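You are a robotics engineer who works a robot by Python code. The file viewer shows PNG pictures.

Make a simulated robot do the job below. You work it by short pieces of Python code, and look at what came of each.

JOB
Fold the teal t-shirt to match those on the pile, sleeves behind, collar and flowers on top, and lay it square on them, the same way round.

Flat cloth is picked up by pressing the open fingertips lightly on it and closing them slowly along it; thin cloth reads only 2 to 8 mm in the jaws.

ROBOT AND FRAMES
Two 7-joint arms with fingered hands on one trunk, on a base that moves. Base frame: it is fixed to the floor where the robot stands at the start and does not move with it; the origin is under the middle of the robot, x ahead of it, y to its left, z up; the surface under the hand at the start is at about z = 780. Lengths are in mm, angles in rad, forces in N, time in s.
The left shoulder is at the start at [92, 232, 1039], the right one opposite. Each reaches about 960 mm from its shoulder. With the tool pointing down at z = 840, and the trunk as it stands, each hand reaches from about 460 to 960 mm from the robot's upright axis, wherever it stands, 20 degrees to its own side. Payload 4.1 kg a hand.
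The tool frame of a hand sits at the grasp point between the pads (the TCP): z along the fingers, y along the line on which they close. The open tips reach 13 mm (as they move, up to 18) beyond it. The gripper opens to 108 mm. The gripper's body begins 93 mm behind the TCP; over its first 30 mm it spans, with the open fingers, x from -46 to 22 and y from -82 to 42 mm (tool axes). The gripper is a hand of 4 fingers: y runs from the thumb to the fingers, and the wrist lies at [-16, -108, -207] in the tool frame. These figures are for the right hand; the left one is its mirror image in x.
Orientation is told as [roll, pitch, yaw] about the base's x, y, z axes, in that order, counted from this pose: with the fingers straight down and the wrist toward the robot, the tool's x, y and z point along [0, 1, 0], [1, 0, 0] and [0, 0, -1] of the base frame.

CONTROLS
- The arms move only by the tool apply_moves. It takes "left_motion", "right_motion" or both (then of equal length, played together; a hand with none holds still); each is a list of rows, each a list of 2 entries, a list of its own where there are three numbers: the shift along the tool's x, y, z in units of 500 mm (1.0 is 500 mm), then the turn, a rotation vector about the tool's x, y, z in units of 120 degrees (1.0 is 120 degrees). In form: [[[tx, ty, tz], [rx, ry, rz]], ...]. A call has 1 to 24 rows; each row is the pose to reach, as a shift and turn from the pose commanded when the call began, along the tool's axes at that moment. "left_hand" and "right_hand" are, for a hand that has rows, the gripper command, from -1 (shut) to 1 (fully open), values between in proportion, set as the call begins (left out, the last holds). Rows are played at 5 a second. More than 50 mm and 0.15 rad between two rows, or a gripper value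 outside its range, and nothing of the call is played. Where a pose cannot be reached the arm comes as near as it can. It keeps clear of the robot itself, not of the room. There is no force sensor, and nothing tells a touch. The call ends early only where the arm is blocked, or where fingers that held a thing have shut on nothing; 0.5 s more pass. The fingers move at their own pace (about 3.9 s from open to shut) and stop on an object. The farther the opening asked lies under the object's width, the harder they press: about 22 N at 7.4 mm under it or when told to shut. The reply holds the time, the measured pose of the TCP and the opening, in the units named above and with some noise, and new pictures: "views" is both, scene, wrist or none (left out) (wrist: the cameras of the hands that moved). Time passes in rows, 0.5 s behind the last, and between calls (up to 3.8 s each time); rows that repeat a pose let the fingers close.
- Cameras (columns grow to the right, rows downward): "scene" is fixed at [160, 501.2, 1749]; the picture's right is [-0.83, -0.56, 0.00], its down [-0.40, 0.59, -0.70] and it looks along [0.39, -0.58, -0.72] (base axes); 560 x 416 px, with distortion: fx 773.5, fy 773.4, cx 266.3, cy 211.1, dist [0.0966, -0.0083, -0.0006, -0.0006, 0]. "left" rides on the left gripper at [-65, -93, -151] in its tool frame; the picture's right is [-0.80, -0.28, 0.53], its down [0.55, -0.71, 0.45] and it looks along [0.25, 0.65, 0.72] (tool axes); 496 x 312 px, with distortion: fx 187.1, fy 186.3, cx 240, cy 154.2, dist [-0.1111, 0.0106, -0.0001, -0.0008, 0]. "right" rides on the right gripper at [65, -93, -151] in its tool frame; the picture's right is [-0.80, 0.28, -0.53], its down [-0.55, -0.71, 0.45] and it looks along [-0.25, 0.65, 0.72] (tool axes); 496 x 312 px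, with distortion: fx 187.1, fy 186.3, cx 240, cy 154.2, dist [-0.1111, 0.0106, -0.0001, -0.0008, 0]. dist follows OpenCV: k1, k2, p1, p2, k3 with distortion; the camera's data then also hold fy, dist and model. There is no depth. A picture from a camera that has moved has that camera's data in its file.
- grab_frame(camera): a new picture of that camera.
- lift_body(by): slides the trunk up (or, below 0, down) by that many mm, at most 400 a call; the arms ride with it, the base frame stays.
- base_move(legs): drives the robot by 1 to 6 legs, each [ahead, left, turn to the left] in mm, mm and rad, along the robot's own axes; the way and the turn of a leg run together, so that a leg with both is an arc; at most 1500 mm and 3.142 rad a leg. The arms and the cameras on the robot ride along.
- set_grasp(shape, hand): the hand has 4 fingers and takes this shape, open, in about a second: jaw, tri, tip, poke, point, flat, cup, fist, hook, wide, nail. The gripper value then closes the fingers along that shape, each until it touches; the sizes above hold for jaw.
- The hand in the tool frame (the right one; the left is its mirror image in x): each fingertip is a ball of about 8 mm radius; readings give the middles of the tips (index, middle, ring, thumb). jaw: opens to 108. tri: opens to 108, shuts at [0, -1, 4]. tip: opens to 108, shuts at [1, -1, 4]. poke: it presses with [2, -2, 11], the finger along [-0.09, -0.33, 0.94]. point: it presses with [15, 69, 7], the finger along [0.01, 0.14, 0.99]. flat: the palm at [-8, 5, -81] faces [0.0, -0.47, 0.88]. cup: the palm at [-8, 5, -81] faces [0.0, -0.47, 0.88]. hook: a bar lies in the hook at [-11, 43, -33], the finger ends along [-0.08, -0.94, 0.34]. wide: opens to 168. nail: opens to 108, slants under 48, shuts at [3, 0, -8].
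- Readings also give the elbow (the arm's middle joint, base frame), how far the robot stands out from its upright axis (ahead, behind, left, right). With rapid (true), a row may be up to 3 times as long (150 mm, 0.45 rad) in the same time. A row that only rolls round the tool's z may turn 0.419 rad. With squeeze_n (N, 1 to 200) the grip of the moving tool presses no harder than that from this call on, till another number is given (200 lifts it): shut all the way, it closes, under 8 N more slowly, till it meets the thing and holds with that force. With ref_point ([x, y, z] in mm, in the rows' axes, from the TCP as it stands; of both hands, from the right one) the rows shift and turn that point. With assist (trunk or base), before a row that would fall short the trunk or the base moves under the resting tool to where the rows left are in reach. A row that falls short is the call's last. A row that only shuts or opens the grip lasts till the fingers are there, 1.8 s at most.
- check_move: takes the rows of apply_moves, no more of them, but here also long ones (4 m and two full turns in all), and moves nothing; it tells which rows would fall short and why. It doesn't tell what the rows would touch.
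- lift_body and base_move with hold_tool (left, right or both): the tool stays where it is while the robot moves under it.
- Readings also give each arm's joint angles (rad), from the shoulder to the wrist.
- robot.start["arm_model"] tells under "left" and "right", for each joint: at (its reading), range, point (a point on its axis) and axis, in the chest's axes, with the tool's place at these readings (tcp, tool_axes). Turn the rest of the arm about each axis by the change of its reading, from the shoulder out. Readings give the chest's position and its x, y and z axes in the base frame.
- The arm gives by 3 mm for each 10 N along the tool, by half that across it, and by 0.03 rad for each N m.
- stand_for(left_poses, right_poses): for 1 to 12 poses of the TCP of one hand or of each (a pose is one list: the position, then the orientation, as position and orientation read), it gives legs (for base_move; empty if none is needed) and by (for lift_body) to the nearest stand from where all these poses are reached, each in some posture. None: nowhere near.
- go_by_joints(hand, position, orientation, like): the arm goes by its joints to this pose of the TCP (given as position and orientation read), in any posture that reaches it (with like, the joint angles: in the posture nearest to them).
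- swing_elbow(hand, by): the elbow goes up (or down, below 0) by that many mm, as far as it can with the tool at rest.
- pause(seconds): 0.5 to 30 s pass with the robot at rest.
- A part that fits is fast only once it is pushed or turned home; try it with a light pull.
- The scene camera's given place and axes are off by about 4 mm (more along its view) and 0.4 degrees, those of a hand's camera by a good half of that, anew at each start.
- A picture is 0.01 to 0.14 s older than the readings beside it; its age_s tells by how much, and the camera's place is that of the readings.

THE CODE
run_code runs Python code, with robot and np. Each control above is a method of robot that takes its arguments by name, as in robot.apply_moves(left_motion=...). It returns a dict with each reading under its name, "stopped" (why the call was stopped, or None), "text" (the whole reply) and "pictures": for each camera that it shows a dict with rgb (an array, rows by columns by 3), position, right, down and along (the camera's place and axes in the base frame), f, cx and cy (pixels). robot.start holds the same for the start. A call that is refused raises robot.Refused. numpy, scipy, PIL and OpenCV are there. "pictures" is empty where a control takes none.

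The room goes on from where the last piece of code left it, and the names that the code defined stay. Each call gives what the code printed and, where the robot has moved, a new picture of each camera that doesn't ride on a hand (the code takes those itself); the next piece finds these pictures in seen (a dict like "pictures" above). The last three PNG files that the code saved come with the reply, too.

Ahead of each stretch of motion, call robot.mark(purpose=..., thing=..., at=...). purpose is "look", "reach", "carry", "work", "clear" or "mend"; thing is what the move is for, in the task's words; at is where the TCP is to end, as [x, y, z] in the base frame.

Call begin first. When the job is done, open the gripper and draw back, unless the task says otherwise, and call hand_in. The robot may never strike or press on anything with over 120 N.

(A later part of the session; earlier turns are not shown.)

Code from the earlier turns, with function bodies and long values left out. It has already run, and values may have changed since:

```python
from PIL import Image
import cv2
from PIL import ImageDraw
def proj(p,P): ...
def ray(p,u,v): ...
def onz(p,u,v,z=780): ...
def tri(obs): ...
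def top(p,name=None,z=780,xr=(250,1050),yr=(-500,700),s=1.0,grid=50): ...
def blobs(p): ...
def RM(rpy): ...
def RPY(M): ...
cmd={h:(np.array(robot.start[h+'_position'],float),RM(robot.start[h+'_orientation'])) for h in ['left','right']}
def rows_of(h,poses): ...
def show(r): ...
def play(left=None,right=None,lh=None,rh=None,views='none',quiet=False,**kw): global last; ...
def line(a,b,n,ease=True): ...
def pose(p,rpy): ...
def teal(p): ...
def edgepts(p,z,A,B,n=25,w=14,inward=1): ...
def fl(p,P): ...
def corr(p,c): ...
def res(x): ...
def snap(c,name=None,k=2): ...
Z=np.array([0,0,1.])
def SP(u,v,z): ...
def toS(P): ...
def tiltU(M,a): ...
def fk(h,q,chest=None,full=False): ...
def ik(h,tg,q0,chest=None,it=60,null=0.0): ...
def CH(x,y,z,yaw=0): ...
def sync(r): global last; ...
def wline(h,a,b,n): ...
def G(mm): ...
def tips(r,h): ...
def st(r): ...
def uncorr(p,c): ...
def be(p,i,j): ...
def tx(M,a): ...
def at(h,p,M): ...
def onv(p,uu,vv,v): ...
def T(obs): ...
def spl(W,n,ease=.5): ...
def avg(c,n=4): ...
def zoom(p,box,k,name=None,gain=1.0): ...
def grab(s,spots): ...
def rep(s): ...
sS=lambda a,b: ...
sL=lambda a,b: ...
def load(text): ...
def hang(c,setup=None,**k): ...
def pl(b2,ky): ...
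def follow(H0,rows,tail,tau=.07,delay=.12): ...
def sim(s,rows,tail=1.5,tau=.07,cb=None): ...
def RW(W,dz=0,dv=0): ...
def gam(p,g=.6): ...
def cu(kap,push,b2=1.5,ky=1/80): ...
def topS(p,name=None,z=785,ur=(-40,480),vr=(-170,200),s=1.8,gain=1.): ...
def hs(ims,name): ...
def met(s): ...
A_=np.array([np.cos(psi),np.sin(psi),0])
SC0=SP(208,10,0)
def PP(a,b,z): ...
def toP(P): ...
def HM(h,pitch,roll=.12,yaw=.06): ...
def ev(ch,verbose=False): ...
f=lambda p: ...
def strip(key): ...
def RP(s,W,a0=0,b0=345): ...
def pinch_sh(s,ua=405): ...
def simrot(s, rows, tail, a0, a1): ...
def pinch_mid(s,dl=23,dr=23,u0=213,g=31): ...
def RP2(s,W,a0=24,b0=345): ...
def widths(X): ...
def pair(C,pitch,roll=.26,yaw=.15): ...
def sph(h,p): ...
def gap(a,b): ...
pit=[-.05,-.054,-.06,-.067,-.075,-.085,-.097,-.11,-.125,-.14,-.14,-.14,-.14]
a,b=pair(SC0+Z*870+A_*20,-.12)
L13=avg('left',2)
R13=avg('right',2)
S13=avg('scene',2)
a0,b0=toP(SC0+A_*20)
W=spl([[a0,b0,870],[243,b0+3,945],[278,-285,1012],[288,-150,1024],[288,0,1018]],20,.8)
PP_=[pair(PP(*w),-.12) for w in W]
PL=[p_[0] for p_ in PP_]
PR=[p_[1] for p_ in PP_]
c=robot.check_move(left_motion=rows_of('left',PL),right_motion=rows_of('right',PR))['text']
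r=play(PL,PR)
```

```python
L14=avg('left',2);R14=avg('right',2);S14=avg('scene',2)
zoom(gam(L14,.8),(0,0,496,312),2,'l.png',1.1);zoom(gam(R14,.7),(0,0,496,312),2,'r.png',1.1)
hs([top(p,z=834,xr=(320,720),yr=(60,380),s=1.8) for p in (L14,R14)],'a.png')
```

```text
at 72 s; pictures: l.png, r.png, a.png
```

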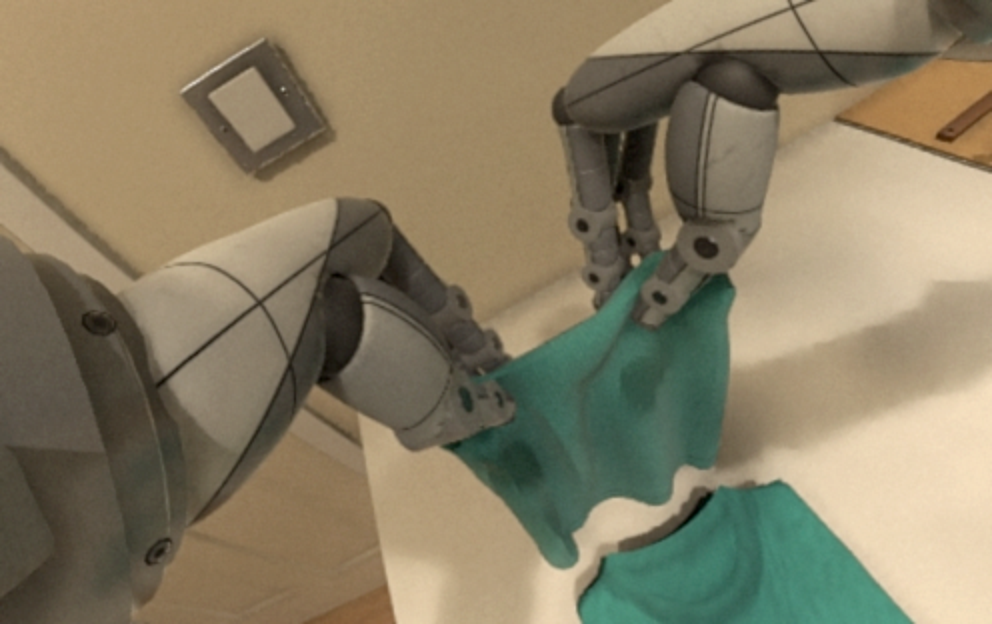

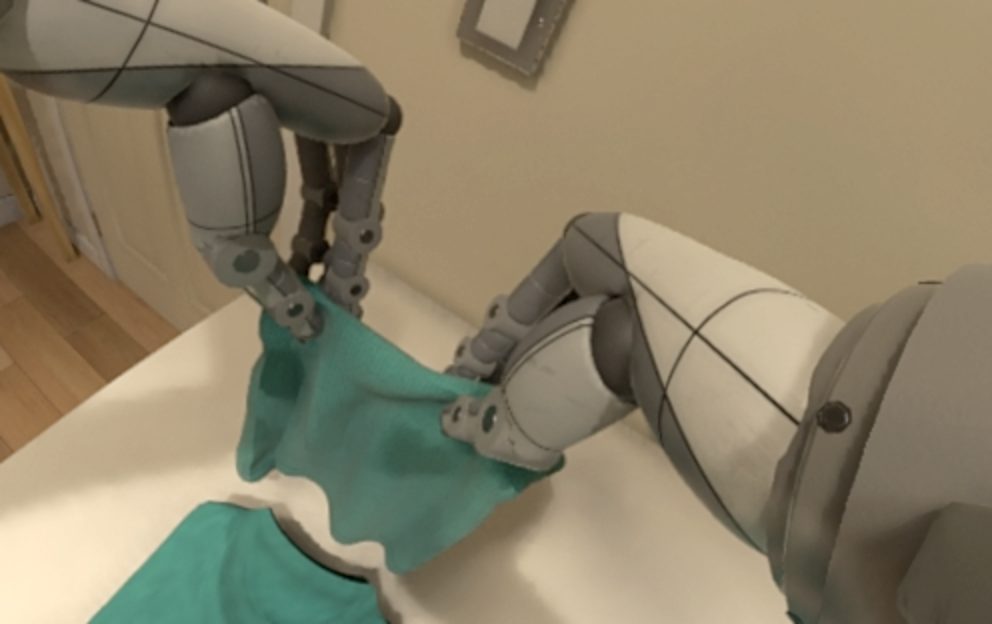

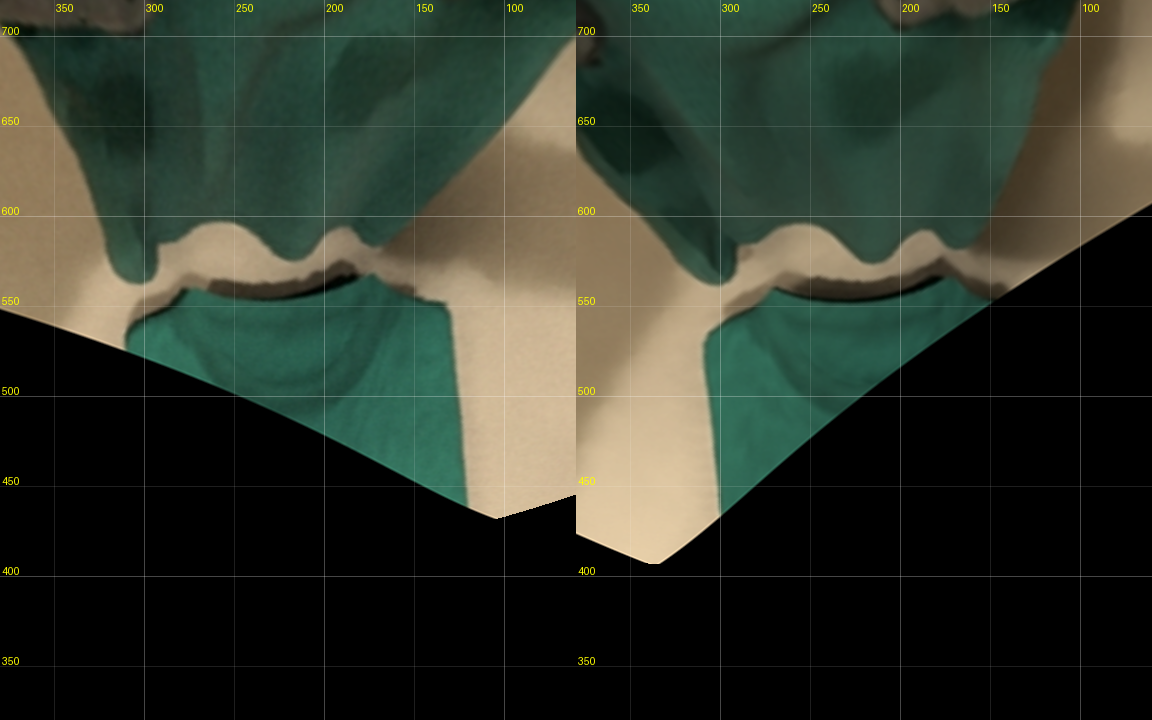

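```python
Cnow=(cmd['left'][0]*31+cmd['right'][0]*51)/82
psi=np.radians(5.4);A_=np.array([np.cos(psi),np.sin(psi),0]);B_=np.array([-np.sin(psi),np.cos(psi),0]);PC0=np.array([342,201.,0])
a0,b0=toP(Cnow);print(a0,b0)
W=[[a0+4,b0*.6,1008],[a0+2,b0*.2,997],[a0-16,0,993],[250,0,993],[222,0,993],[193,0,991],[165,0,986],[139,0,977],[116,0,962],[96,0,944],[78,0,924],[62,0,904],[48,0,886],[37,0,872],[31,0,866]]
pit=np.r_[[-.12]*4,np.linspace(-.135,-.29,11)]
PP_=[pair(PP(*w),p_) for w,p_ in zip(W,pit)]
PL=[p_[0] for p_ in PP_];PR=[p_[1] for p_ in PP_]
c=robot.check_move(left_motion=rows_of('left',PL),right_motion=rows_of('right',PR))['text'];print(c)
assert c.startswith('every')
robot.mark(purpose='carry',thing='folded teal t-shirt, onto the pile',at=PP(31,0,866).tolist())
r=play(PL,PR);st(r)
L15=avg('left',2);R15=avg('right',2)
zoom(gam(L15,.8),(0,0,496,312),2,'l.png',1.1);zoom(gam(R15,.7),(0,0,496,312),2,'r.png',1.1)
def topP(p,z,ar=(-50,280),br=(-160,160),s=2,gain=1.2):
    aa=np.arange(ar[1],ar[0],-1/s);bb=np.arange(br[1],br[0],-1/s);AA,BB=np.meshgrid(aa,bb,indexing='ij')
    uv=np.nan_to_num(proj(p,PC0+AA[...,None]*A_+BB[...,None]*B_+z*Z),nan=-100).astype(np.float32)
    I=Image.fromarray(np.clip(cv2.remap(p['rgb'],uv[...,0],uv[...,1],cv2.INTER_CUBIC)*float(gain),0,255).astype(np.uint8));d=ImageDraw.Draw(I,'RGBA')
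    xy=lambda a,b:((br[1]-b)*s,(ar[1]-a)*s)
    d.line([xy(*q) for q in [(0,-89),(0,89),(203,89),(224,50),(212,0),(224,-50),(208,-89),(0,-89)]],fill=(255,0,0,200))
    for u in range(0,ar[1],50):d.text((2,xy(u,0)[1]-5),str(u),fill=(255,255,0,255))
    for v in range(-150,151,50):d.text((xy(0,v)[0]-5,2),str(v),fill=(255,255,0,255))
    return I
hs([topP(L15,852),topP(R15,852)],'a.png')
```

```text
290.1695898918058 2.297432683718459
every row is in reach
left fingertips at the last pose, as now bent (base frame): [[368.0, 248.0, 864.0], [372.0, 265.0, 860.0], [368.0, 284.0, 860.0], [353.0, 257.0, 857.0]]
right fingertips at the last pose, as now bent (base frame): [[376.0, 184.0, 864.0], [382.0, 168.0, 858.0], [385.0, 150.0, 859.0], [361.0, 172.0, 857.0]]
left [366.5, 256.8, 868.4] [-0.216, -0.292, -0.061] open 0.0 | cmd [368.1 254.7 866. ] [-0.21 -0.29 -0.06] elbow [-77.0, 508.0, 1067.0]
right [375.5, 174.1, 867.6] [0.211, -0.288, 0.25] open 0.0 | cmd [375.8 173.1 866. ] [ 0.21 -0.29  0.25] elbow [333.0, -245.0, 993.0]
t 75.4 stopped None chest [-136.2, -99.4, 1191.7]
left tips tool [[-7.7, 1.0, 3.7], [10.4, 4.2, 4.6], [27.2, -1.4, 0.6], [-0.8, -16.1, 4.3]] tip bottoms z [858.8 855.2 853.9 851.9] dz 2.4
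right tips tool [[8.7, 2.4, 3.2], [-10.5, 4.4, 6.7], [-28.1, 1.5, 1.2], [0.5, -16.4, 3.5]] tip bottoms z [859.  852.5 853.3 851.8] dz 1.6
at 78 s; pictures: scene, l.png, r.png, a.png
```

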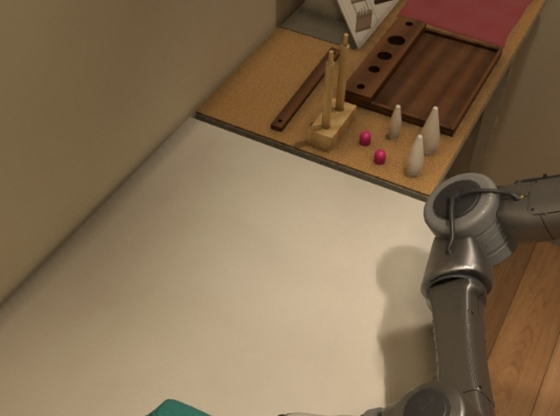

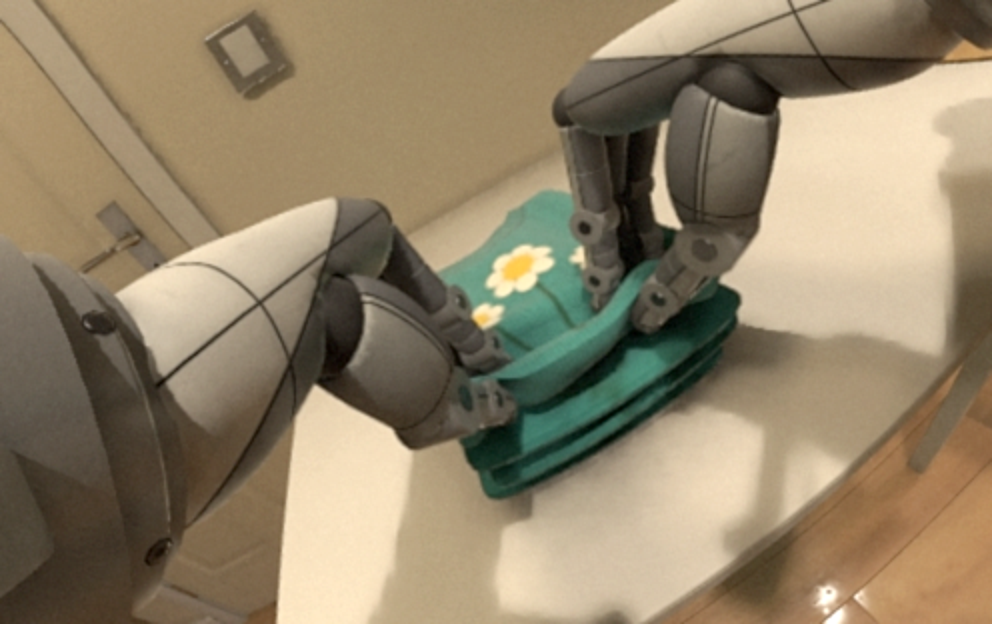

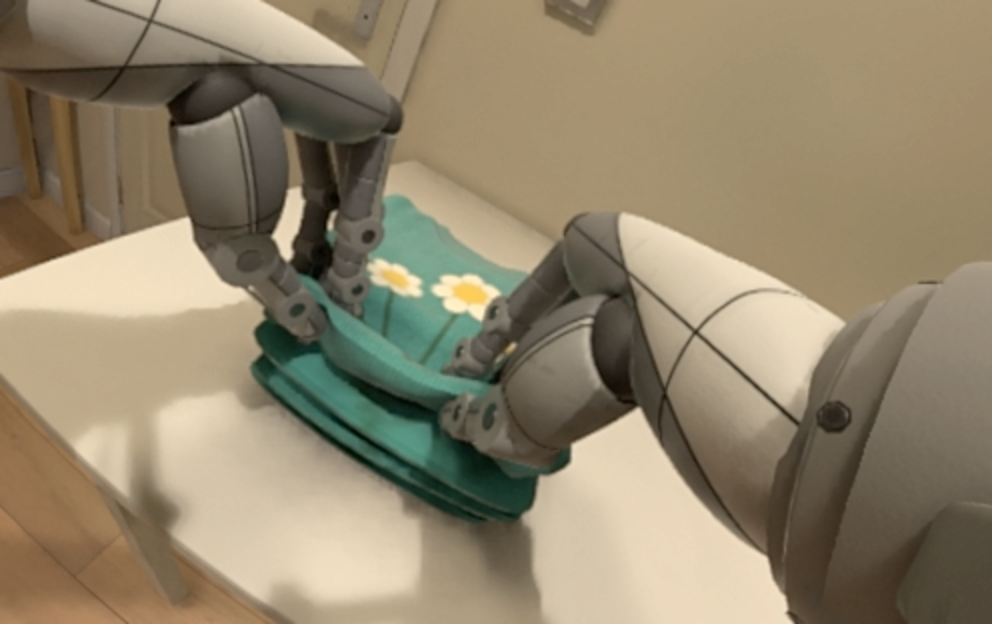

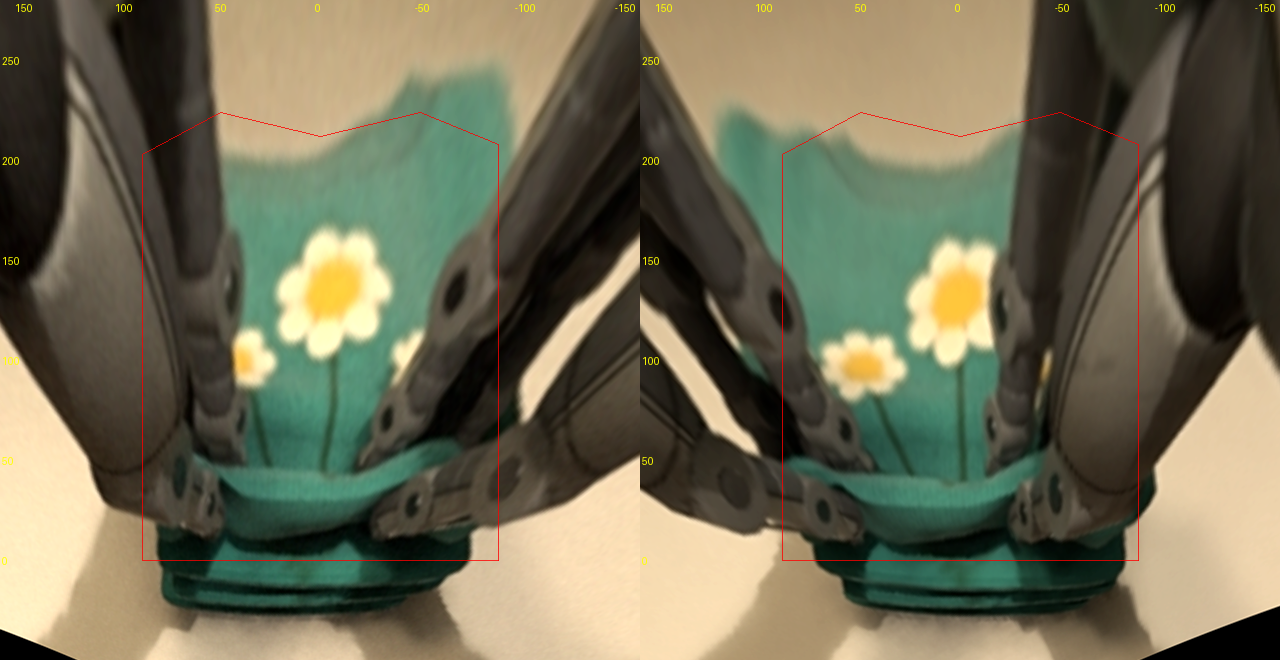

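```python
L15=avg('left',6);R15=avg('right',6);S15=avg('scene',3)
def TP(obs):
    X,e=tri(obs);return np.r_[toP(X),X[2]].round(1),np.round(e,1)
print(blobs(L15),blobs(R15))
print('big',TP([(L15,259.5,133.3),(R15,233.5,147)]),'leftfl',TP([(L15,240,157.5),(R15,197.5,138.5)]))
zoom(gam(L15,.8),(200,80,390,260),6,'l.png',1.1);zoom(gam(R15,.7),(110,85,300,270),6,'r.png',1.1)
hs([topP(S15,862),topP(L15,864),topP(R15,864)],'a.png')
```

```text
[(array([258.4 , 133.38]), np.int32(89))] [(array([197.17, 139.  ]), np.int32(30)), (array([234.5 , 146.54]), np.int32(90))]
big (array([100.1,  -0.3, 869.6]), array([1.2, 1.2])) leftfl (array([ 70.6,  39.3, 872.1]), array([1.3, 1.3]))
at 88 s; pictures: l.png, r.png, a.png
```

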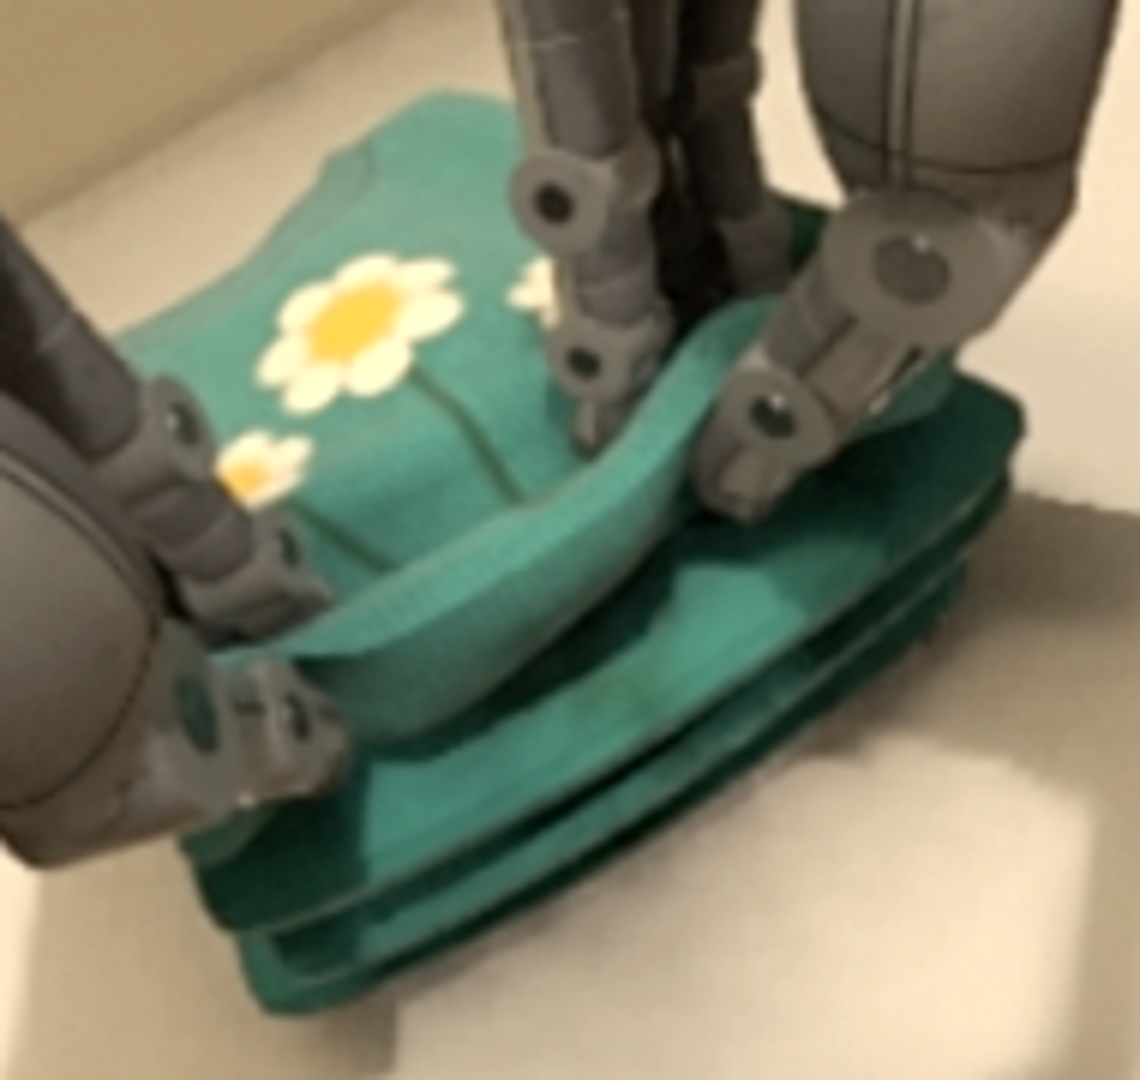

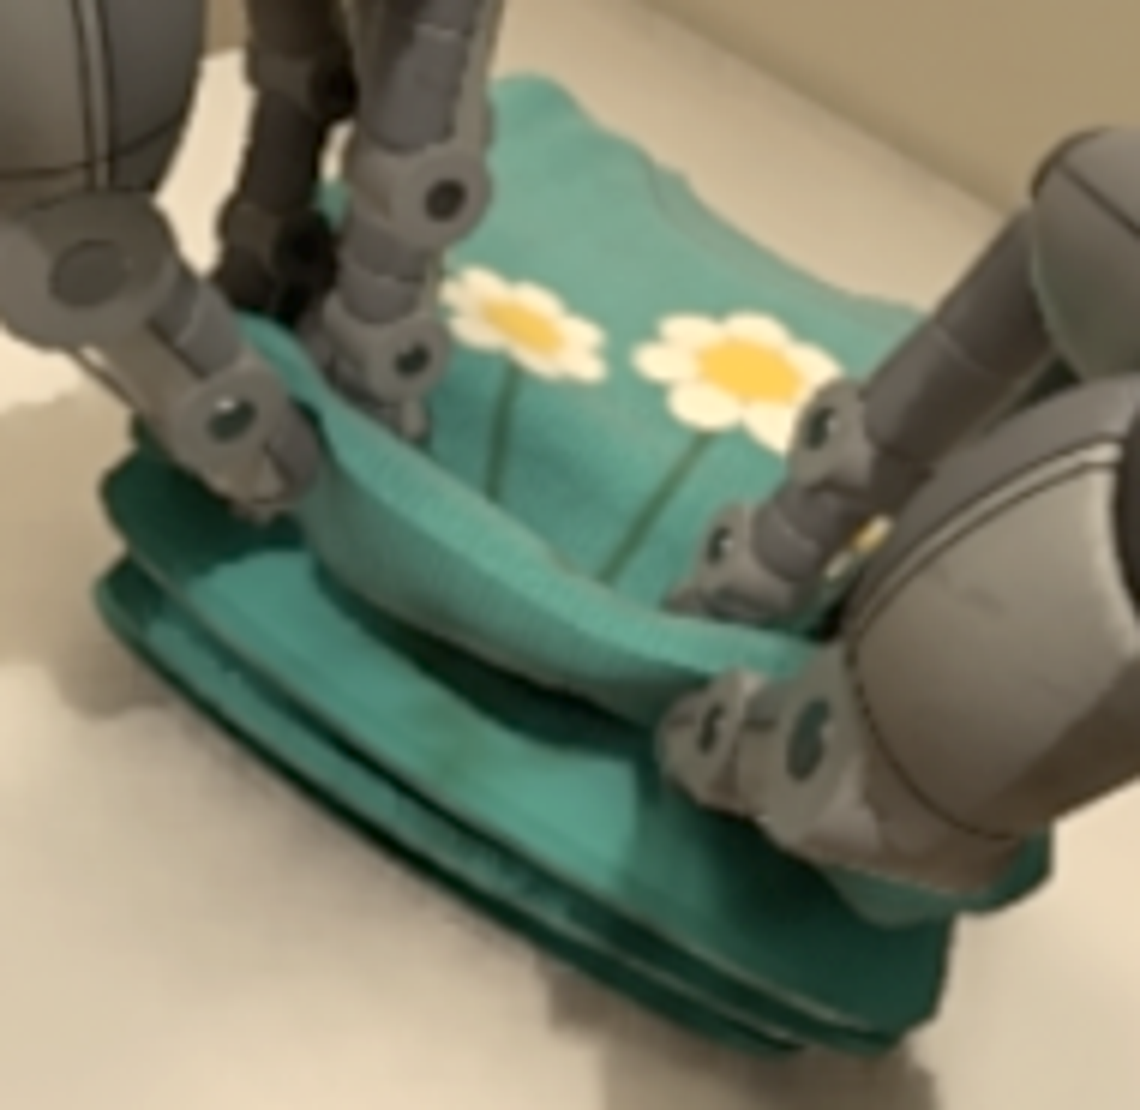

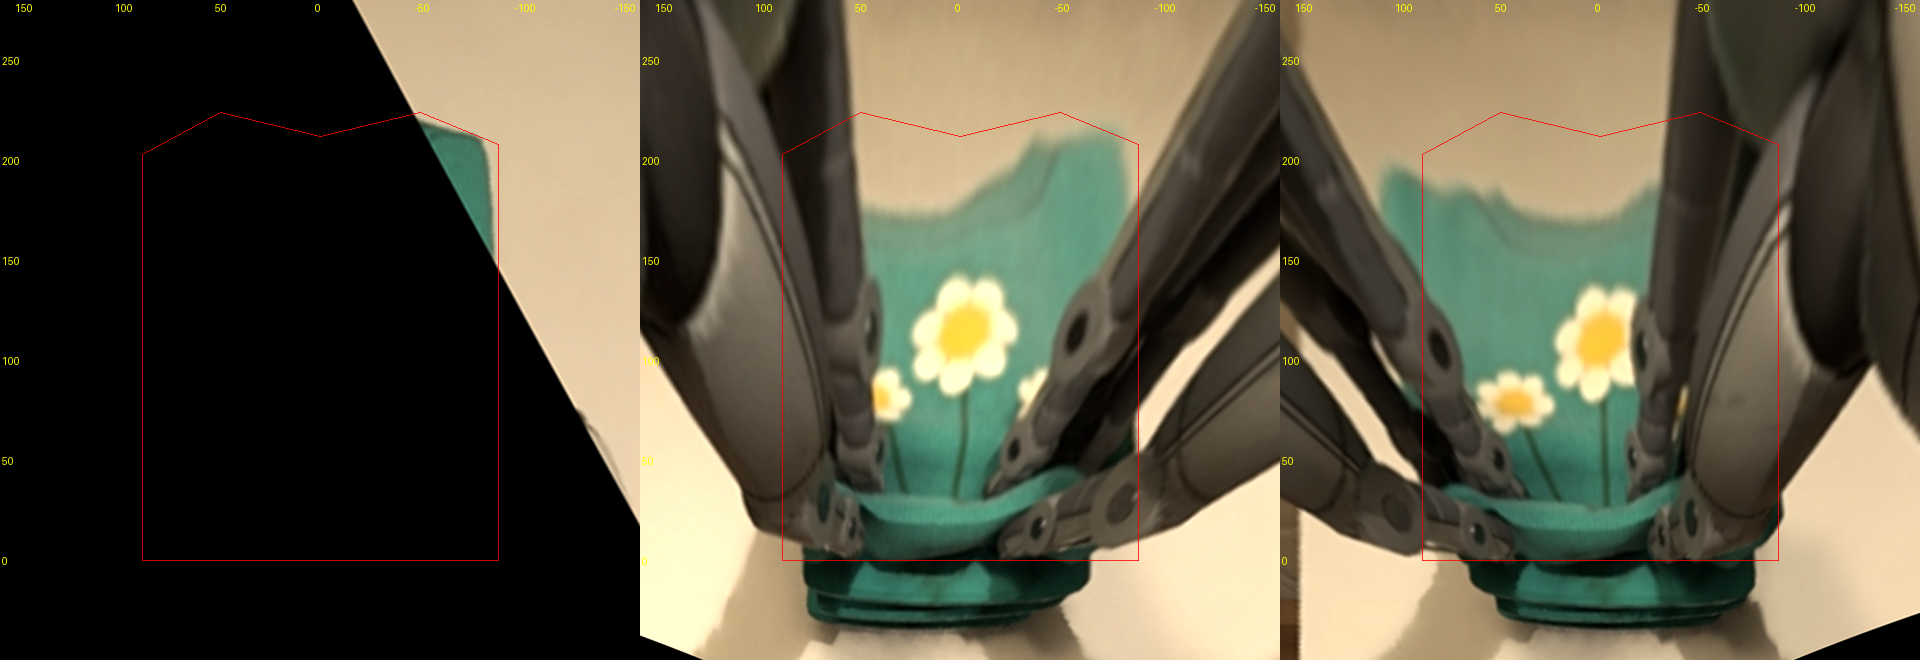

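```python
W=[(31,866,0),(29,866.5,0),(26,867.5,0),(23,869,0),(20,872,0),(17,878,0),(15,892,2),(18,915,10),(30,942,28),(50,968,52),(72,990,76),(88,1005,94),(95,1010,100)]
pit=np.r_[[-.29]*7,np.linspace(-.27,-.1,6)]
PL=[];PR=[]
for (a,z,w),p_ in zip(W,pit):
    l_,r_=pair(PP(a,0,z),p_,roll=.26-.1*w/100,yaw=.15);PL.append((l_[0]+B_*w,l_[1]));PR.append((r_[0]-B_*w*1.1,r_[1]))
c=robot.check_move(left_motion=rows_of('left',PL),right_motion=rows_of('right',PR))['text'];print(c)
assert c.startswith('every')
robot.mark(purpose='clear',thing='folded teal t-shirt on the pile',at=PL[-1][0].tolist())
r=play(PL,PR,G(50),G(50));st(r)
L16=avg('left',3);R16=avg('right',3);S16=snap('scene')
zoom(gam(L16,.8),(0,0,496,312),2,'l.png',1.1);zoom(gam(R16,.7),(0,0,496,312),2,'r.png',1.1)
hs([topP(L16,858),topP(R16,858)],'a.png')
```

```text
every row is in reach
left fingertips at the last pose, as now bent (base frame): [[422.0, 354.0, 1007.0], [426.0, 372.0, 1003.0], [422.0, 390.0, 1005.0], [406.0, 363.0, 1004.0]]
right fingertips at the last pose, as now bent (base frame): [[449.0, 81.0, 1007.0], [456.0, 60.0, 1003.0], [456.0, 45.0, 1006.0], [435.0, 68.0, 1004.0]]
left [420.8, 363.2, 1009.3] [-0.15, -0.1, -0.058] open 50.7 | cmd [ 422.4  360.3 1010. ] [-0.14 -0.1  -0.06] elbow [-33.9, 523.0, 1227.0]
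right [449.3, 71.2, 1009.2] [0.14, -0.098, 0.246] open 49.9 | cmd [ 449.8   69.6 1010. ] [ 0.14 -0.1   0.24] elbow [380.0, -322.0, 1083.0]
t 97.5 stopped None chest [-135.2, -98.9, 1191.9]
left tips tool [[-8.3, 32.3, 3.5], [9.8, 32.6, 4.0], [26.6, 32.7, 0.0], [3.1, -33.0, 2.6]] tip bottoms z [1002.3  999.2 1000.6  995. ] dz -0.7
right tips tool [[8.3, 32.8, 3.5], [-10.3, 32.2, 3.6], [-27.4, 33.1, 0.1], [-2.8, -33.3, 2.8]] tip bottoms z [1002.1  999.4 1000.5  994.8] dz -0.8
at 97 s; pictures: scene, l.png, r.png, a.png
```

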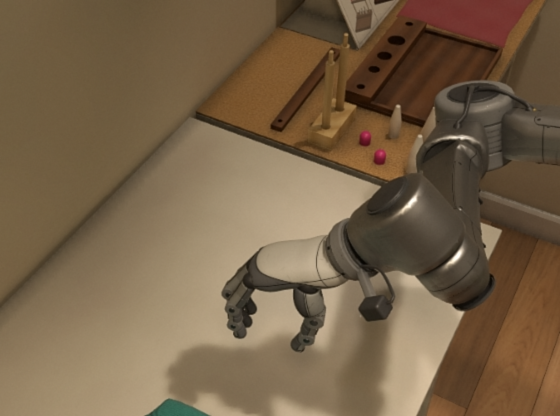

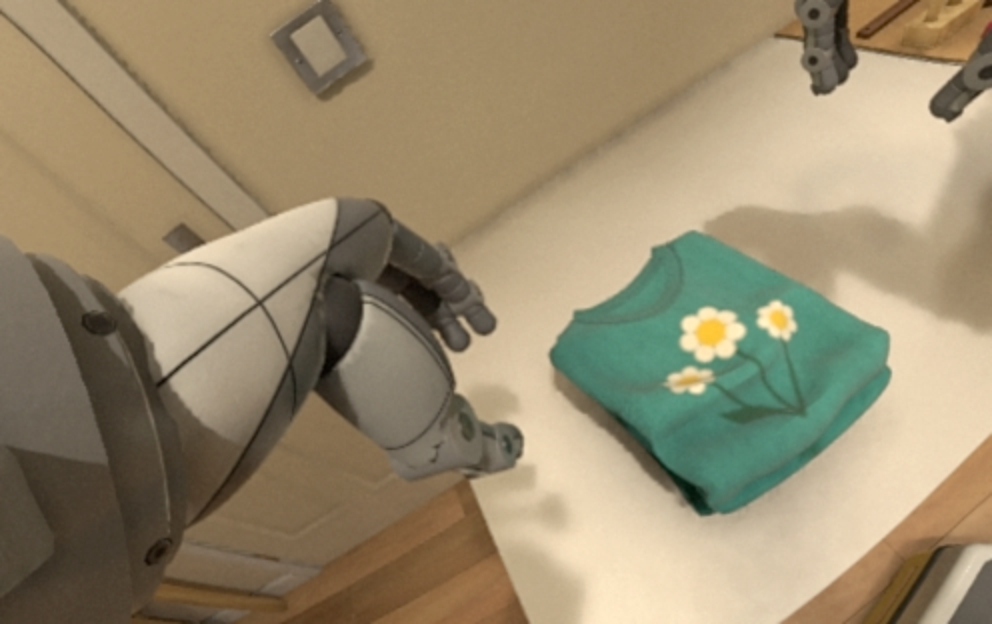

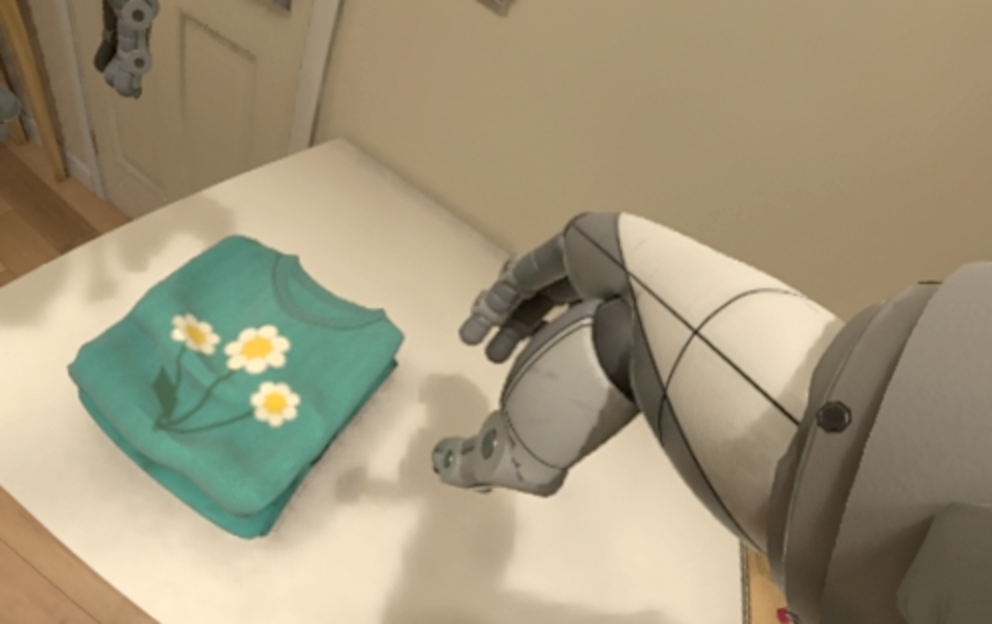

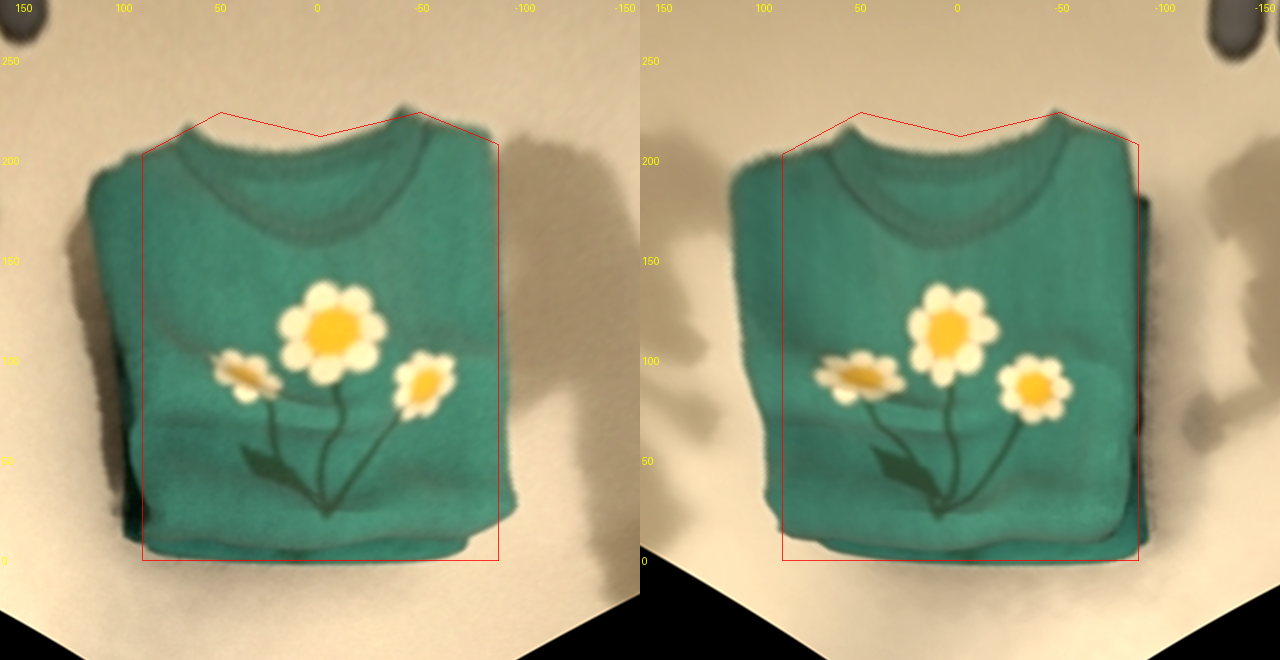

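```python
L16=avg('left',6);R16=avg('right',6)
zoom(gam(L16,.8),(265,105,455,265),6,'l.png',1.1);zoom(gam(R16,.7),(25,110,215,275),6,'r.png',1.1)
print(blobs(L16),blobs(R16))
for n_,a,b in [('big',(355.5,166.5),(128.5,173.5)),('rightfl',(388.5,159.5),(137.5,201)),('leftfl',(345,189.5),(97.5,167)),('stem',(401.5,206),(79,213)),('tipR',(326.5,124),(191.5,154.5)),('tipL',(287,155),(148,127.5))]:
    print(n_,TP([(L16,*a),(R16,*b)]))
```

```text
[(array([485.33,   4.93]), np.int32(15)), (array([388.86, 159.24]), np.int32(37)), (array([354.95, 165.7 ]), np.int32(127))] [(array([ 97.4 , 166.91]), np.int32(35)), (array([128.21, 173.39]), np.int32(95)), (array([137.11, 201.07]), np.int32(70))]
big (array([107. ,   0.5, 871.6]), array([0.7, 0.7]))
rightfl (array([ 81.1, -41.5, 874.1]), array([0.5, 0.5]))
leftfl (array([ 86. ,  40.8, 872.6]), array([0.2, 0.2]))
stem (array([ 21.3,   3.5, 874.3]), array([0.3, 0.3]))
tipR (array([232.1, -46.5, 848.1]), array([0.1, 0.1]))
tipL (array([226.8,  62.9, 845.1]), array([0.3, 0.3]))
at 97 s; pictures: l.png, r.png
```

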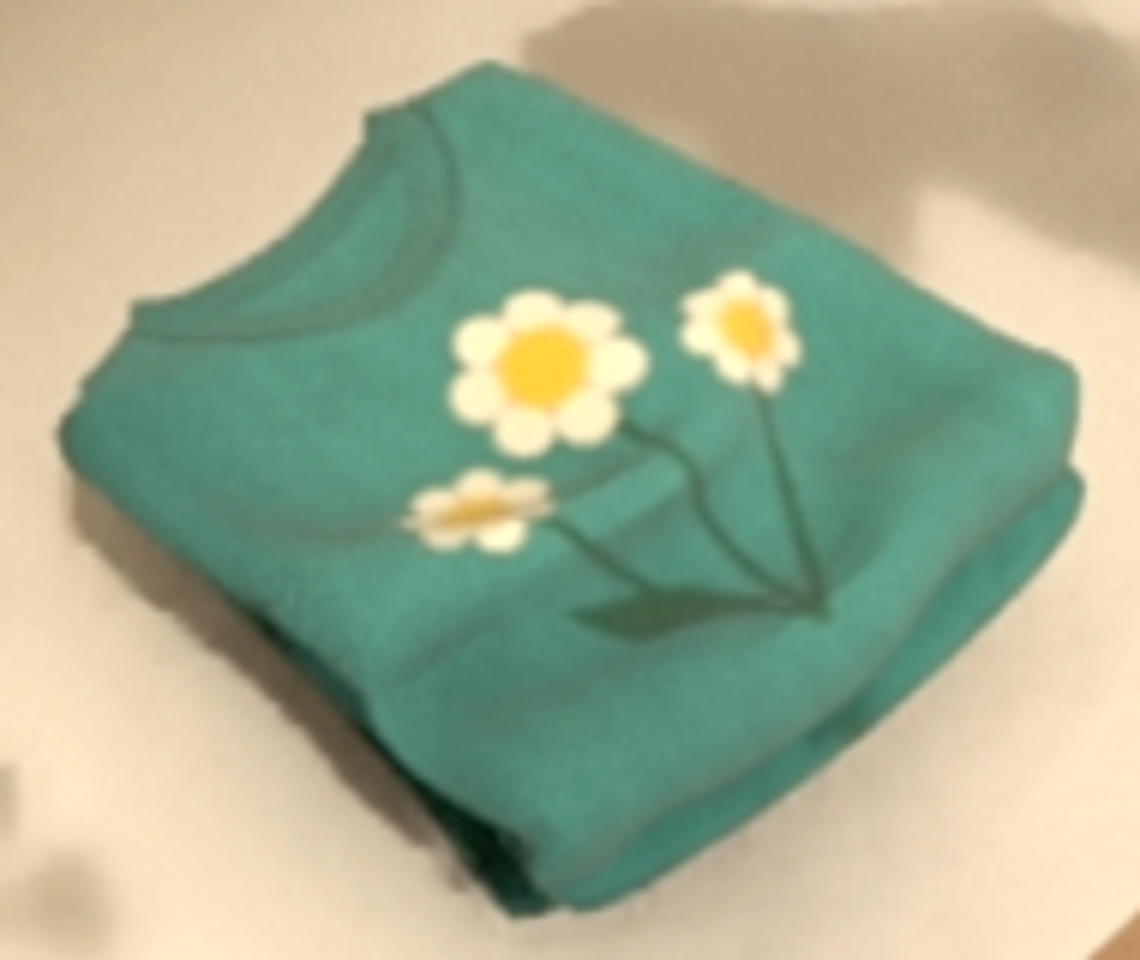

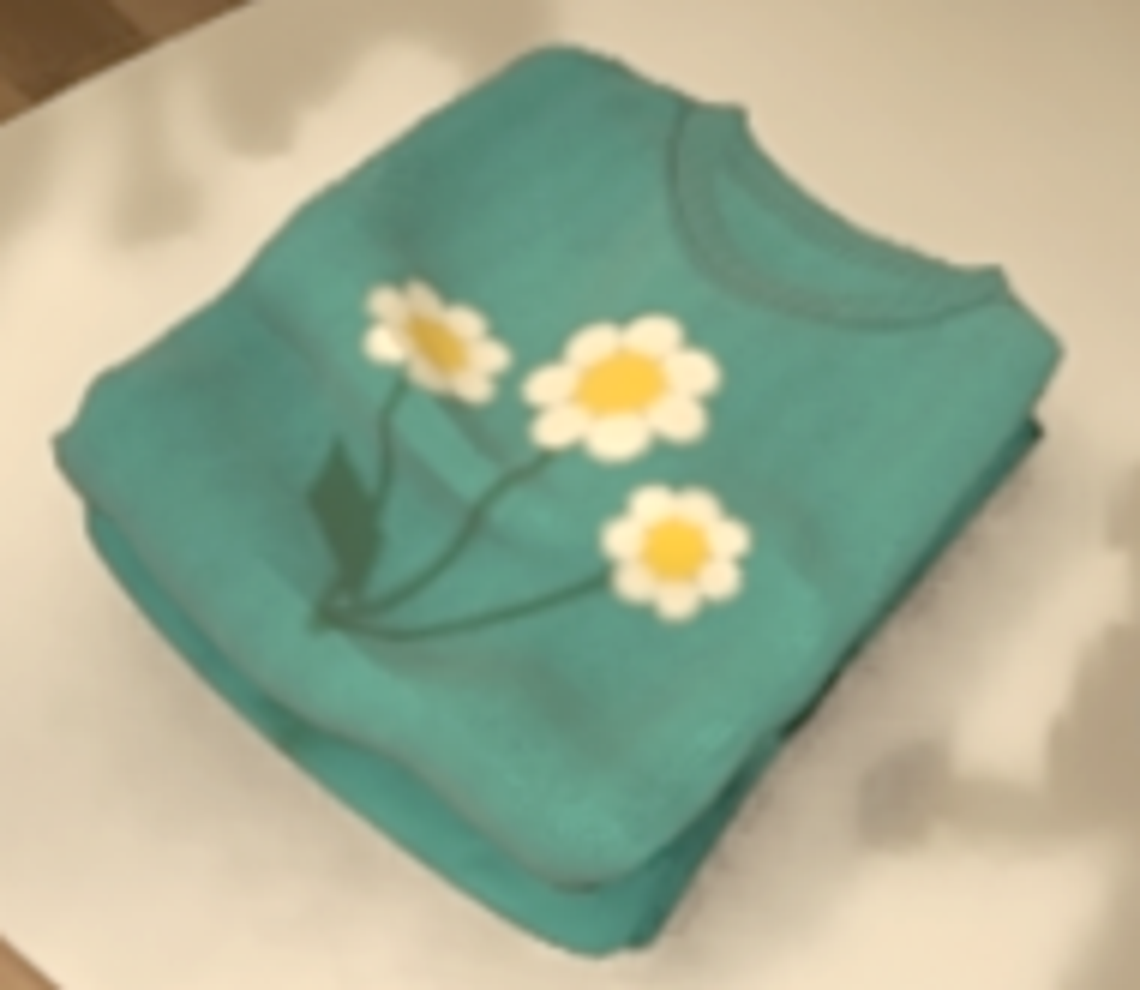

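```python
from scipy.ndimage import gaussian_filter as gf
aa=np.arange(250,-20,-1.);bb=np.arange(130,-110,-1.);AA,BB=np.meshgrid(aa,bb,indexing='ij')
def rect(p,z):
    uv=np.nan_to_num(proj(p,PC0+AA[...,None]*A_+BB[...,None]*B_+z*Z)).astype(np.float32)
    return cv2.remap(np.log(p['rgb'].astype(np.float32)+8).mean(-1),uv[...,0],uv[...,1],cv2.INTER_CUBIC)
zs=np.arange(825,900,1.5);C=[]
for z in zs:
    a=rect(L16,z);b=rect(R16,z);a=gf(a,1)-gf(a,6);b=gf(b,1)-gf(b,6)
    C.append(gf(a*b,4)/np.sqrt(gf(a*a,4)*gf(b*b,4)+1e-9))
C=np.array(C);Zb=zs[C.argmax(0)];ok=C.max(0)>.75
print('b:',list(range(110,-100,-15)))
for a in range(230,-1,-10):
    i=int(250-a);print(a,' '.join(('%4d'%Zb[i,130-b] if ok[i,130-b] else '   .') for b in range(110,-100,-15)))
hs([topP(L16,868,s=2.4),topP(R16,868,s=2.4)],'a.png');hs([topP(L16,826,s=2.4),topP(R16,826,s=2.4)],'b.png')
```

```text
b: [110, 95, 80, 65, 50, 35, 20, 5, -10, -25, -40, -55, -70, -85]
230    .  843  844  844  846  847  844  835  841  840  847  856  859  858
220  852  852  846  844  846  852  853  825  838  840  846  856  868  864
210  861  859  847  849  847  849  861  837  840  846  852  859  871  880
200  864  858  850  855  853  850  849  847  847  855    .  859  862  885
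190  856  859    .  858  895  856  864  862    .    .  858  859    .  861
180  856  865    .  859  861    .  870  852    .  859  858    .    .  847
170  855  840    .  861  861  862  889  846    .  859  859    .    .  849
160  856  879    .  861  862  864  867  855  864  862    .  862    .  850
150  840  879    .  858    .    .  868  868  867  868    .    .  885  850
140  826  879    .  859  859    .  868  871  873    .    .    .  883  852
130  844  880    .  859  859  861  870  871  873  873    .  880  885  852
120  847  880    .    .  859  864  865  870  874  874  868  832    .    .
110  895    .    .  865  862  864  864  868  876  874  871  870    .    .
100  897    .    .  874  864  864  864  870  876  876  888  879    .    .
90  849  861    .    .    .  867  867  870  876  877  877  876    .  859
80  847    .    .  880  880    .  868  870  873  877  876  870    .    .
70  844    .    .  879  880  880    .  877  877  876  867  865    .  858
60  843  888    .  879  882    .    .    .    .  864  865  862    .  859
50  844    .    .    .  862  862  862  861  862  862  862    .    .  861
40    .    .    .    .    .  864  864  861  862  862  877  883    .  861
30  855    .    .  825  837  865  867    .  864    .  880  888  843  864
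20  847  849    .    .  856  873  873  874  870  877  829  841    .    .
10  847  844  831  825  855  853  867  837  855  864  828  841  825  832
0    .  840  829  825  835  838  838  838  844  844  825  825  825  832
at 97 s; pictures: a.png, b.png
```

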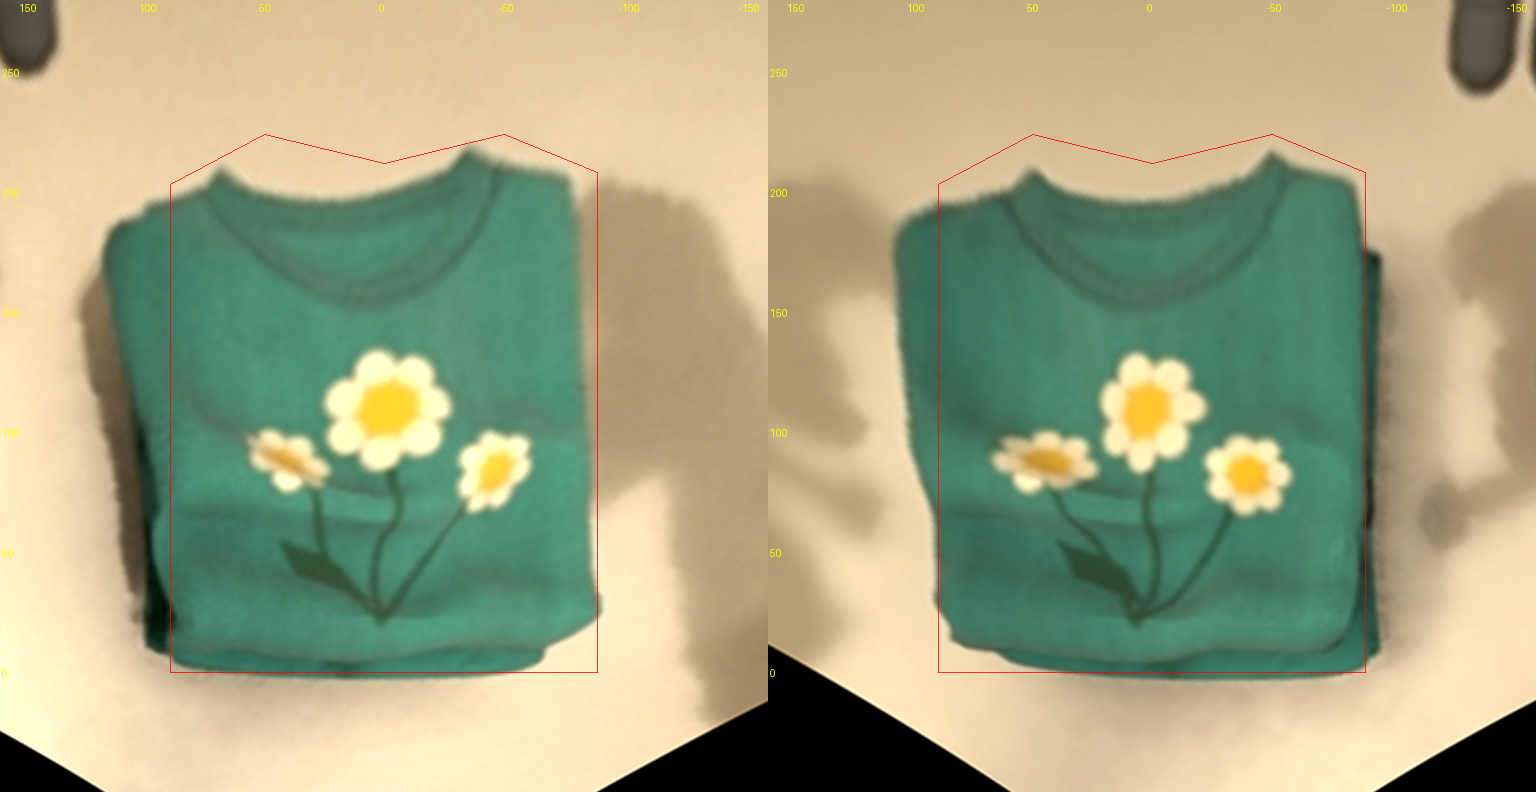

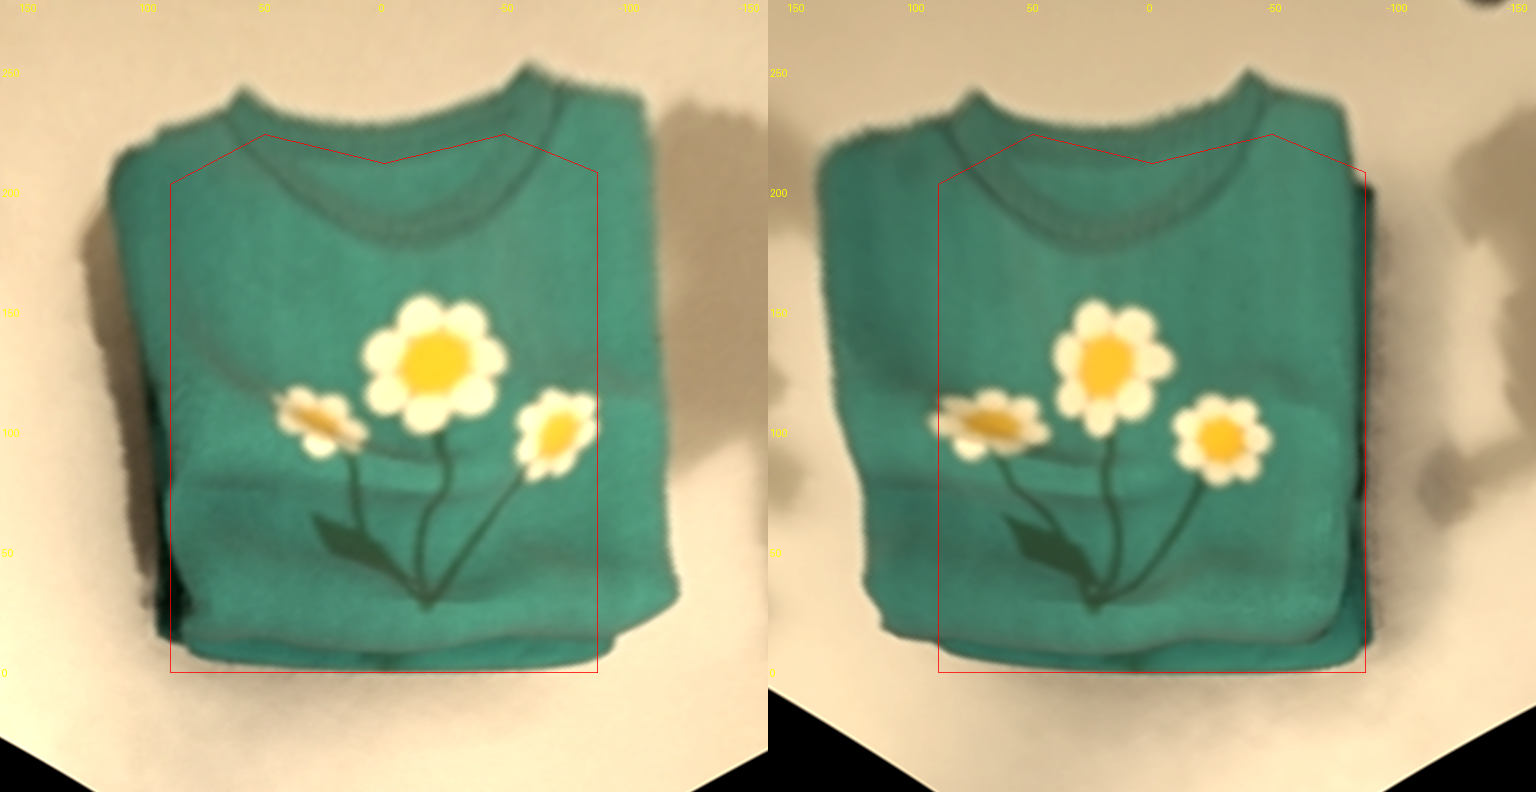

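```python
a=(cmd['left'][0]+Z*55+B_*25,cmd['left'][1]);b=(cmd['right'][0]+Z*55-B_*45,cmd['right'][1])
PL=line(cmd['left'],a,9);PR=line(cmd['right'],b,9)
c=robot.check_move(left_motion=rows_of('left',PL),right_motion=rows_of('right',PR))['text'];print(c)
assert c.startswith('every')
robot.mark(purpose='clear',thing='folded teal t-shirt on the pile',at=a[0].tolist())
r=play(PL,PR,1,1)
L17=avg('left',3);R17=avg('right',3)
print(blobs(L17),blobs(R17))
hs([topP(L17,860),topP(R17,860)],'a.png');zoom(gam(R17,.7),(0,0,496,312),2,'r.png',1.1);zoom(gam(L17,.8),(0,0,496,312),2,'l.png',1.1)
```

```text
every row is in reach
left fingertips at the last pose, as now bent (base frame): [[451.0, 377.0, 1065.0], [453.0, 395.0, 1062.0], [453.0, 413.0, 1064.0], [386.0, 392.0, 1058.0]]
right fingertips at the last pose, as now bent (base frame): [[483.0, 44.0, 1065.0], [487.0, 25.0, 1062.0], [492.0, 9.0, 1064.0], [422.0, 16.0, 1058.0]]
left [419.2, 387.6, 1063.8] [-0.15, -0.1, -0.058] open 105.3 | cmd [ 420.   385.2 1065. ] [-0.14 -0.1  -0.06] elbow [-44.0, 522.0, 1258.0]
right [453.2, 26.9, 1064.0] [0.141, -0.098, 0.246] open 104.9 | cmd [ 454.1   24.8 1065. ] [ 0.14 -0.1   0.24] elbow [385.0, -356.0, 1111.0]
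t 99.5 stopped None chest [-135.2, -99.2, 1190.7]
[(array([477.5 ,   5.26]), np.int32(34)), (array([395.12, 169.35]), np.int32(26)), (array([365.36, 174.49]), np.int32(99))] [(array([ 82.03, 168.7 ]), np.int32(30)), (array([108.79, 174.61]), np.int32(71)), (array([114.89, 198.59]), np.int32(54))]
at 100 s; pictures: scene, a.png, r.png, l.png
```

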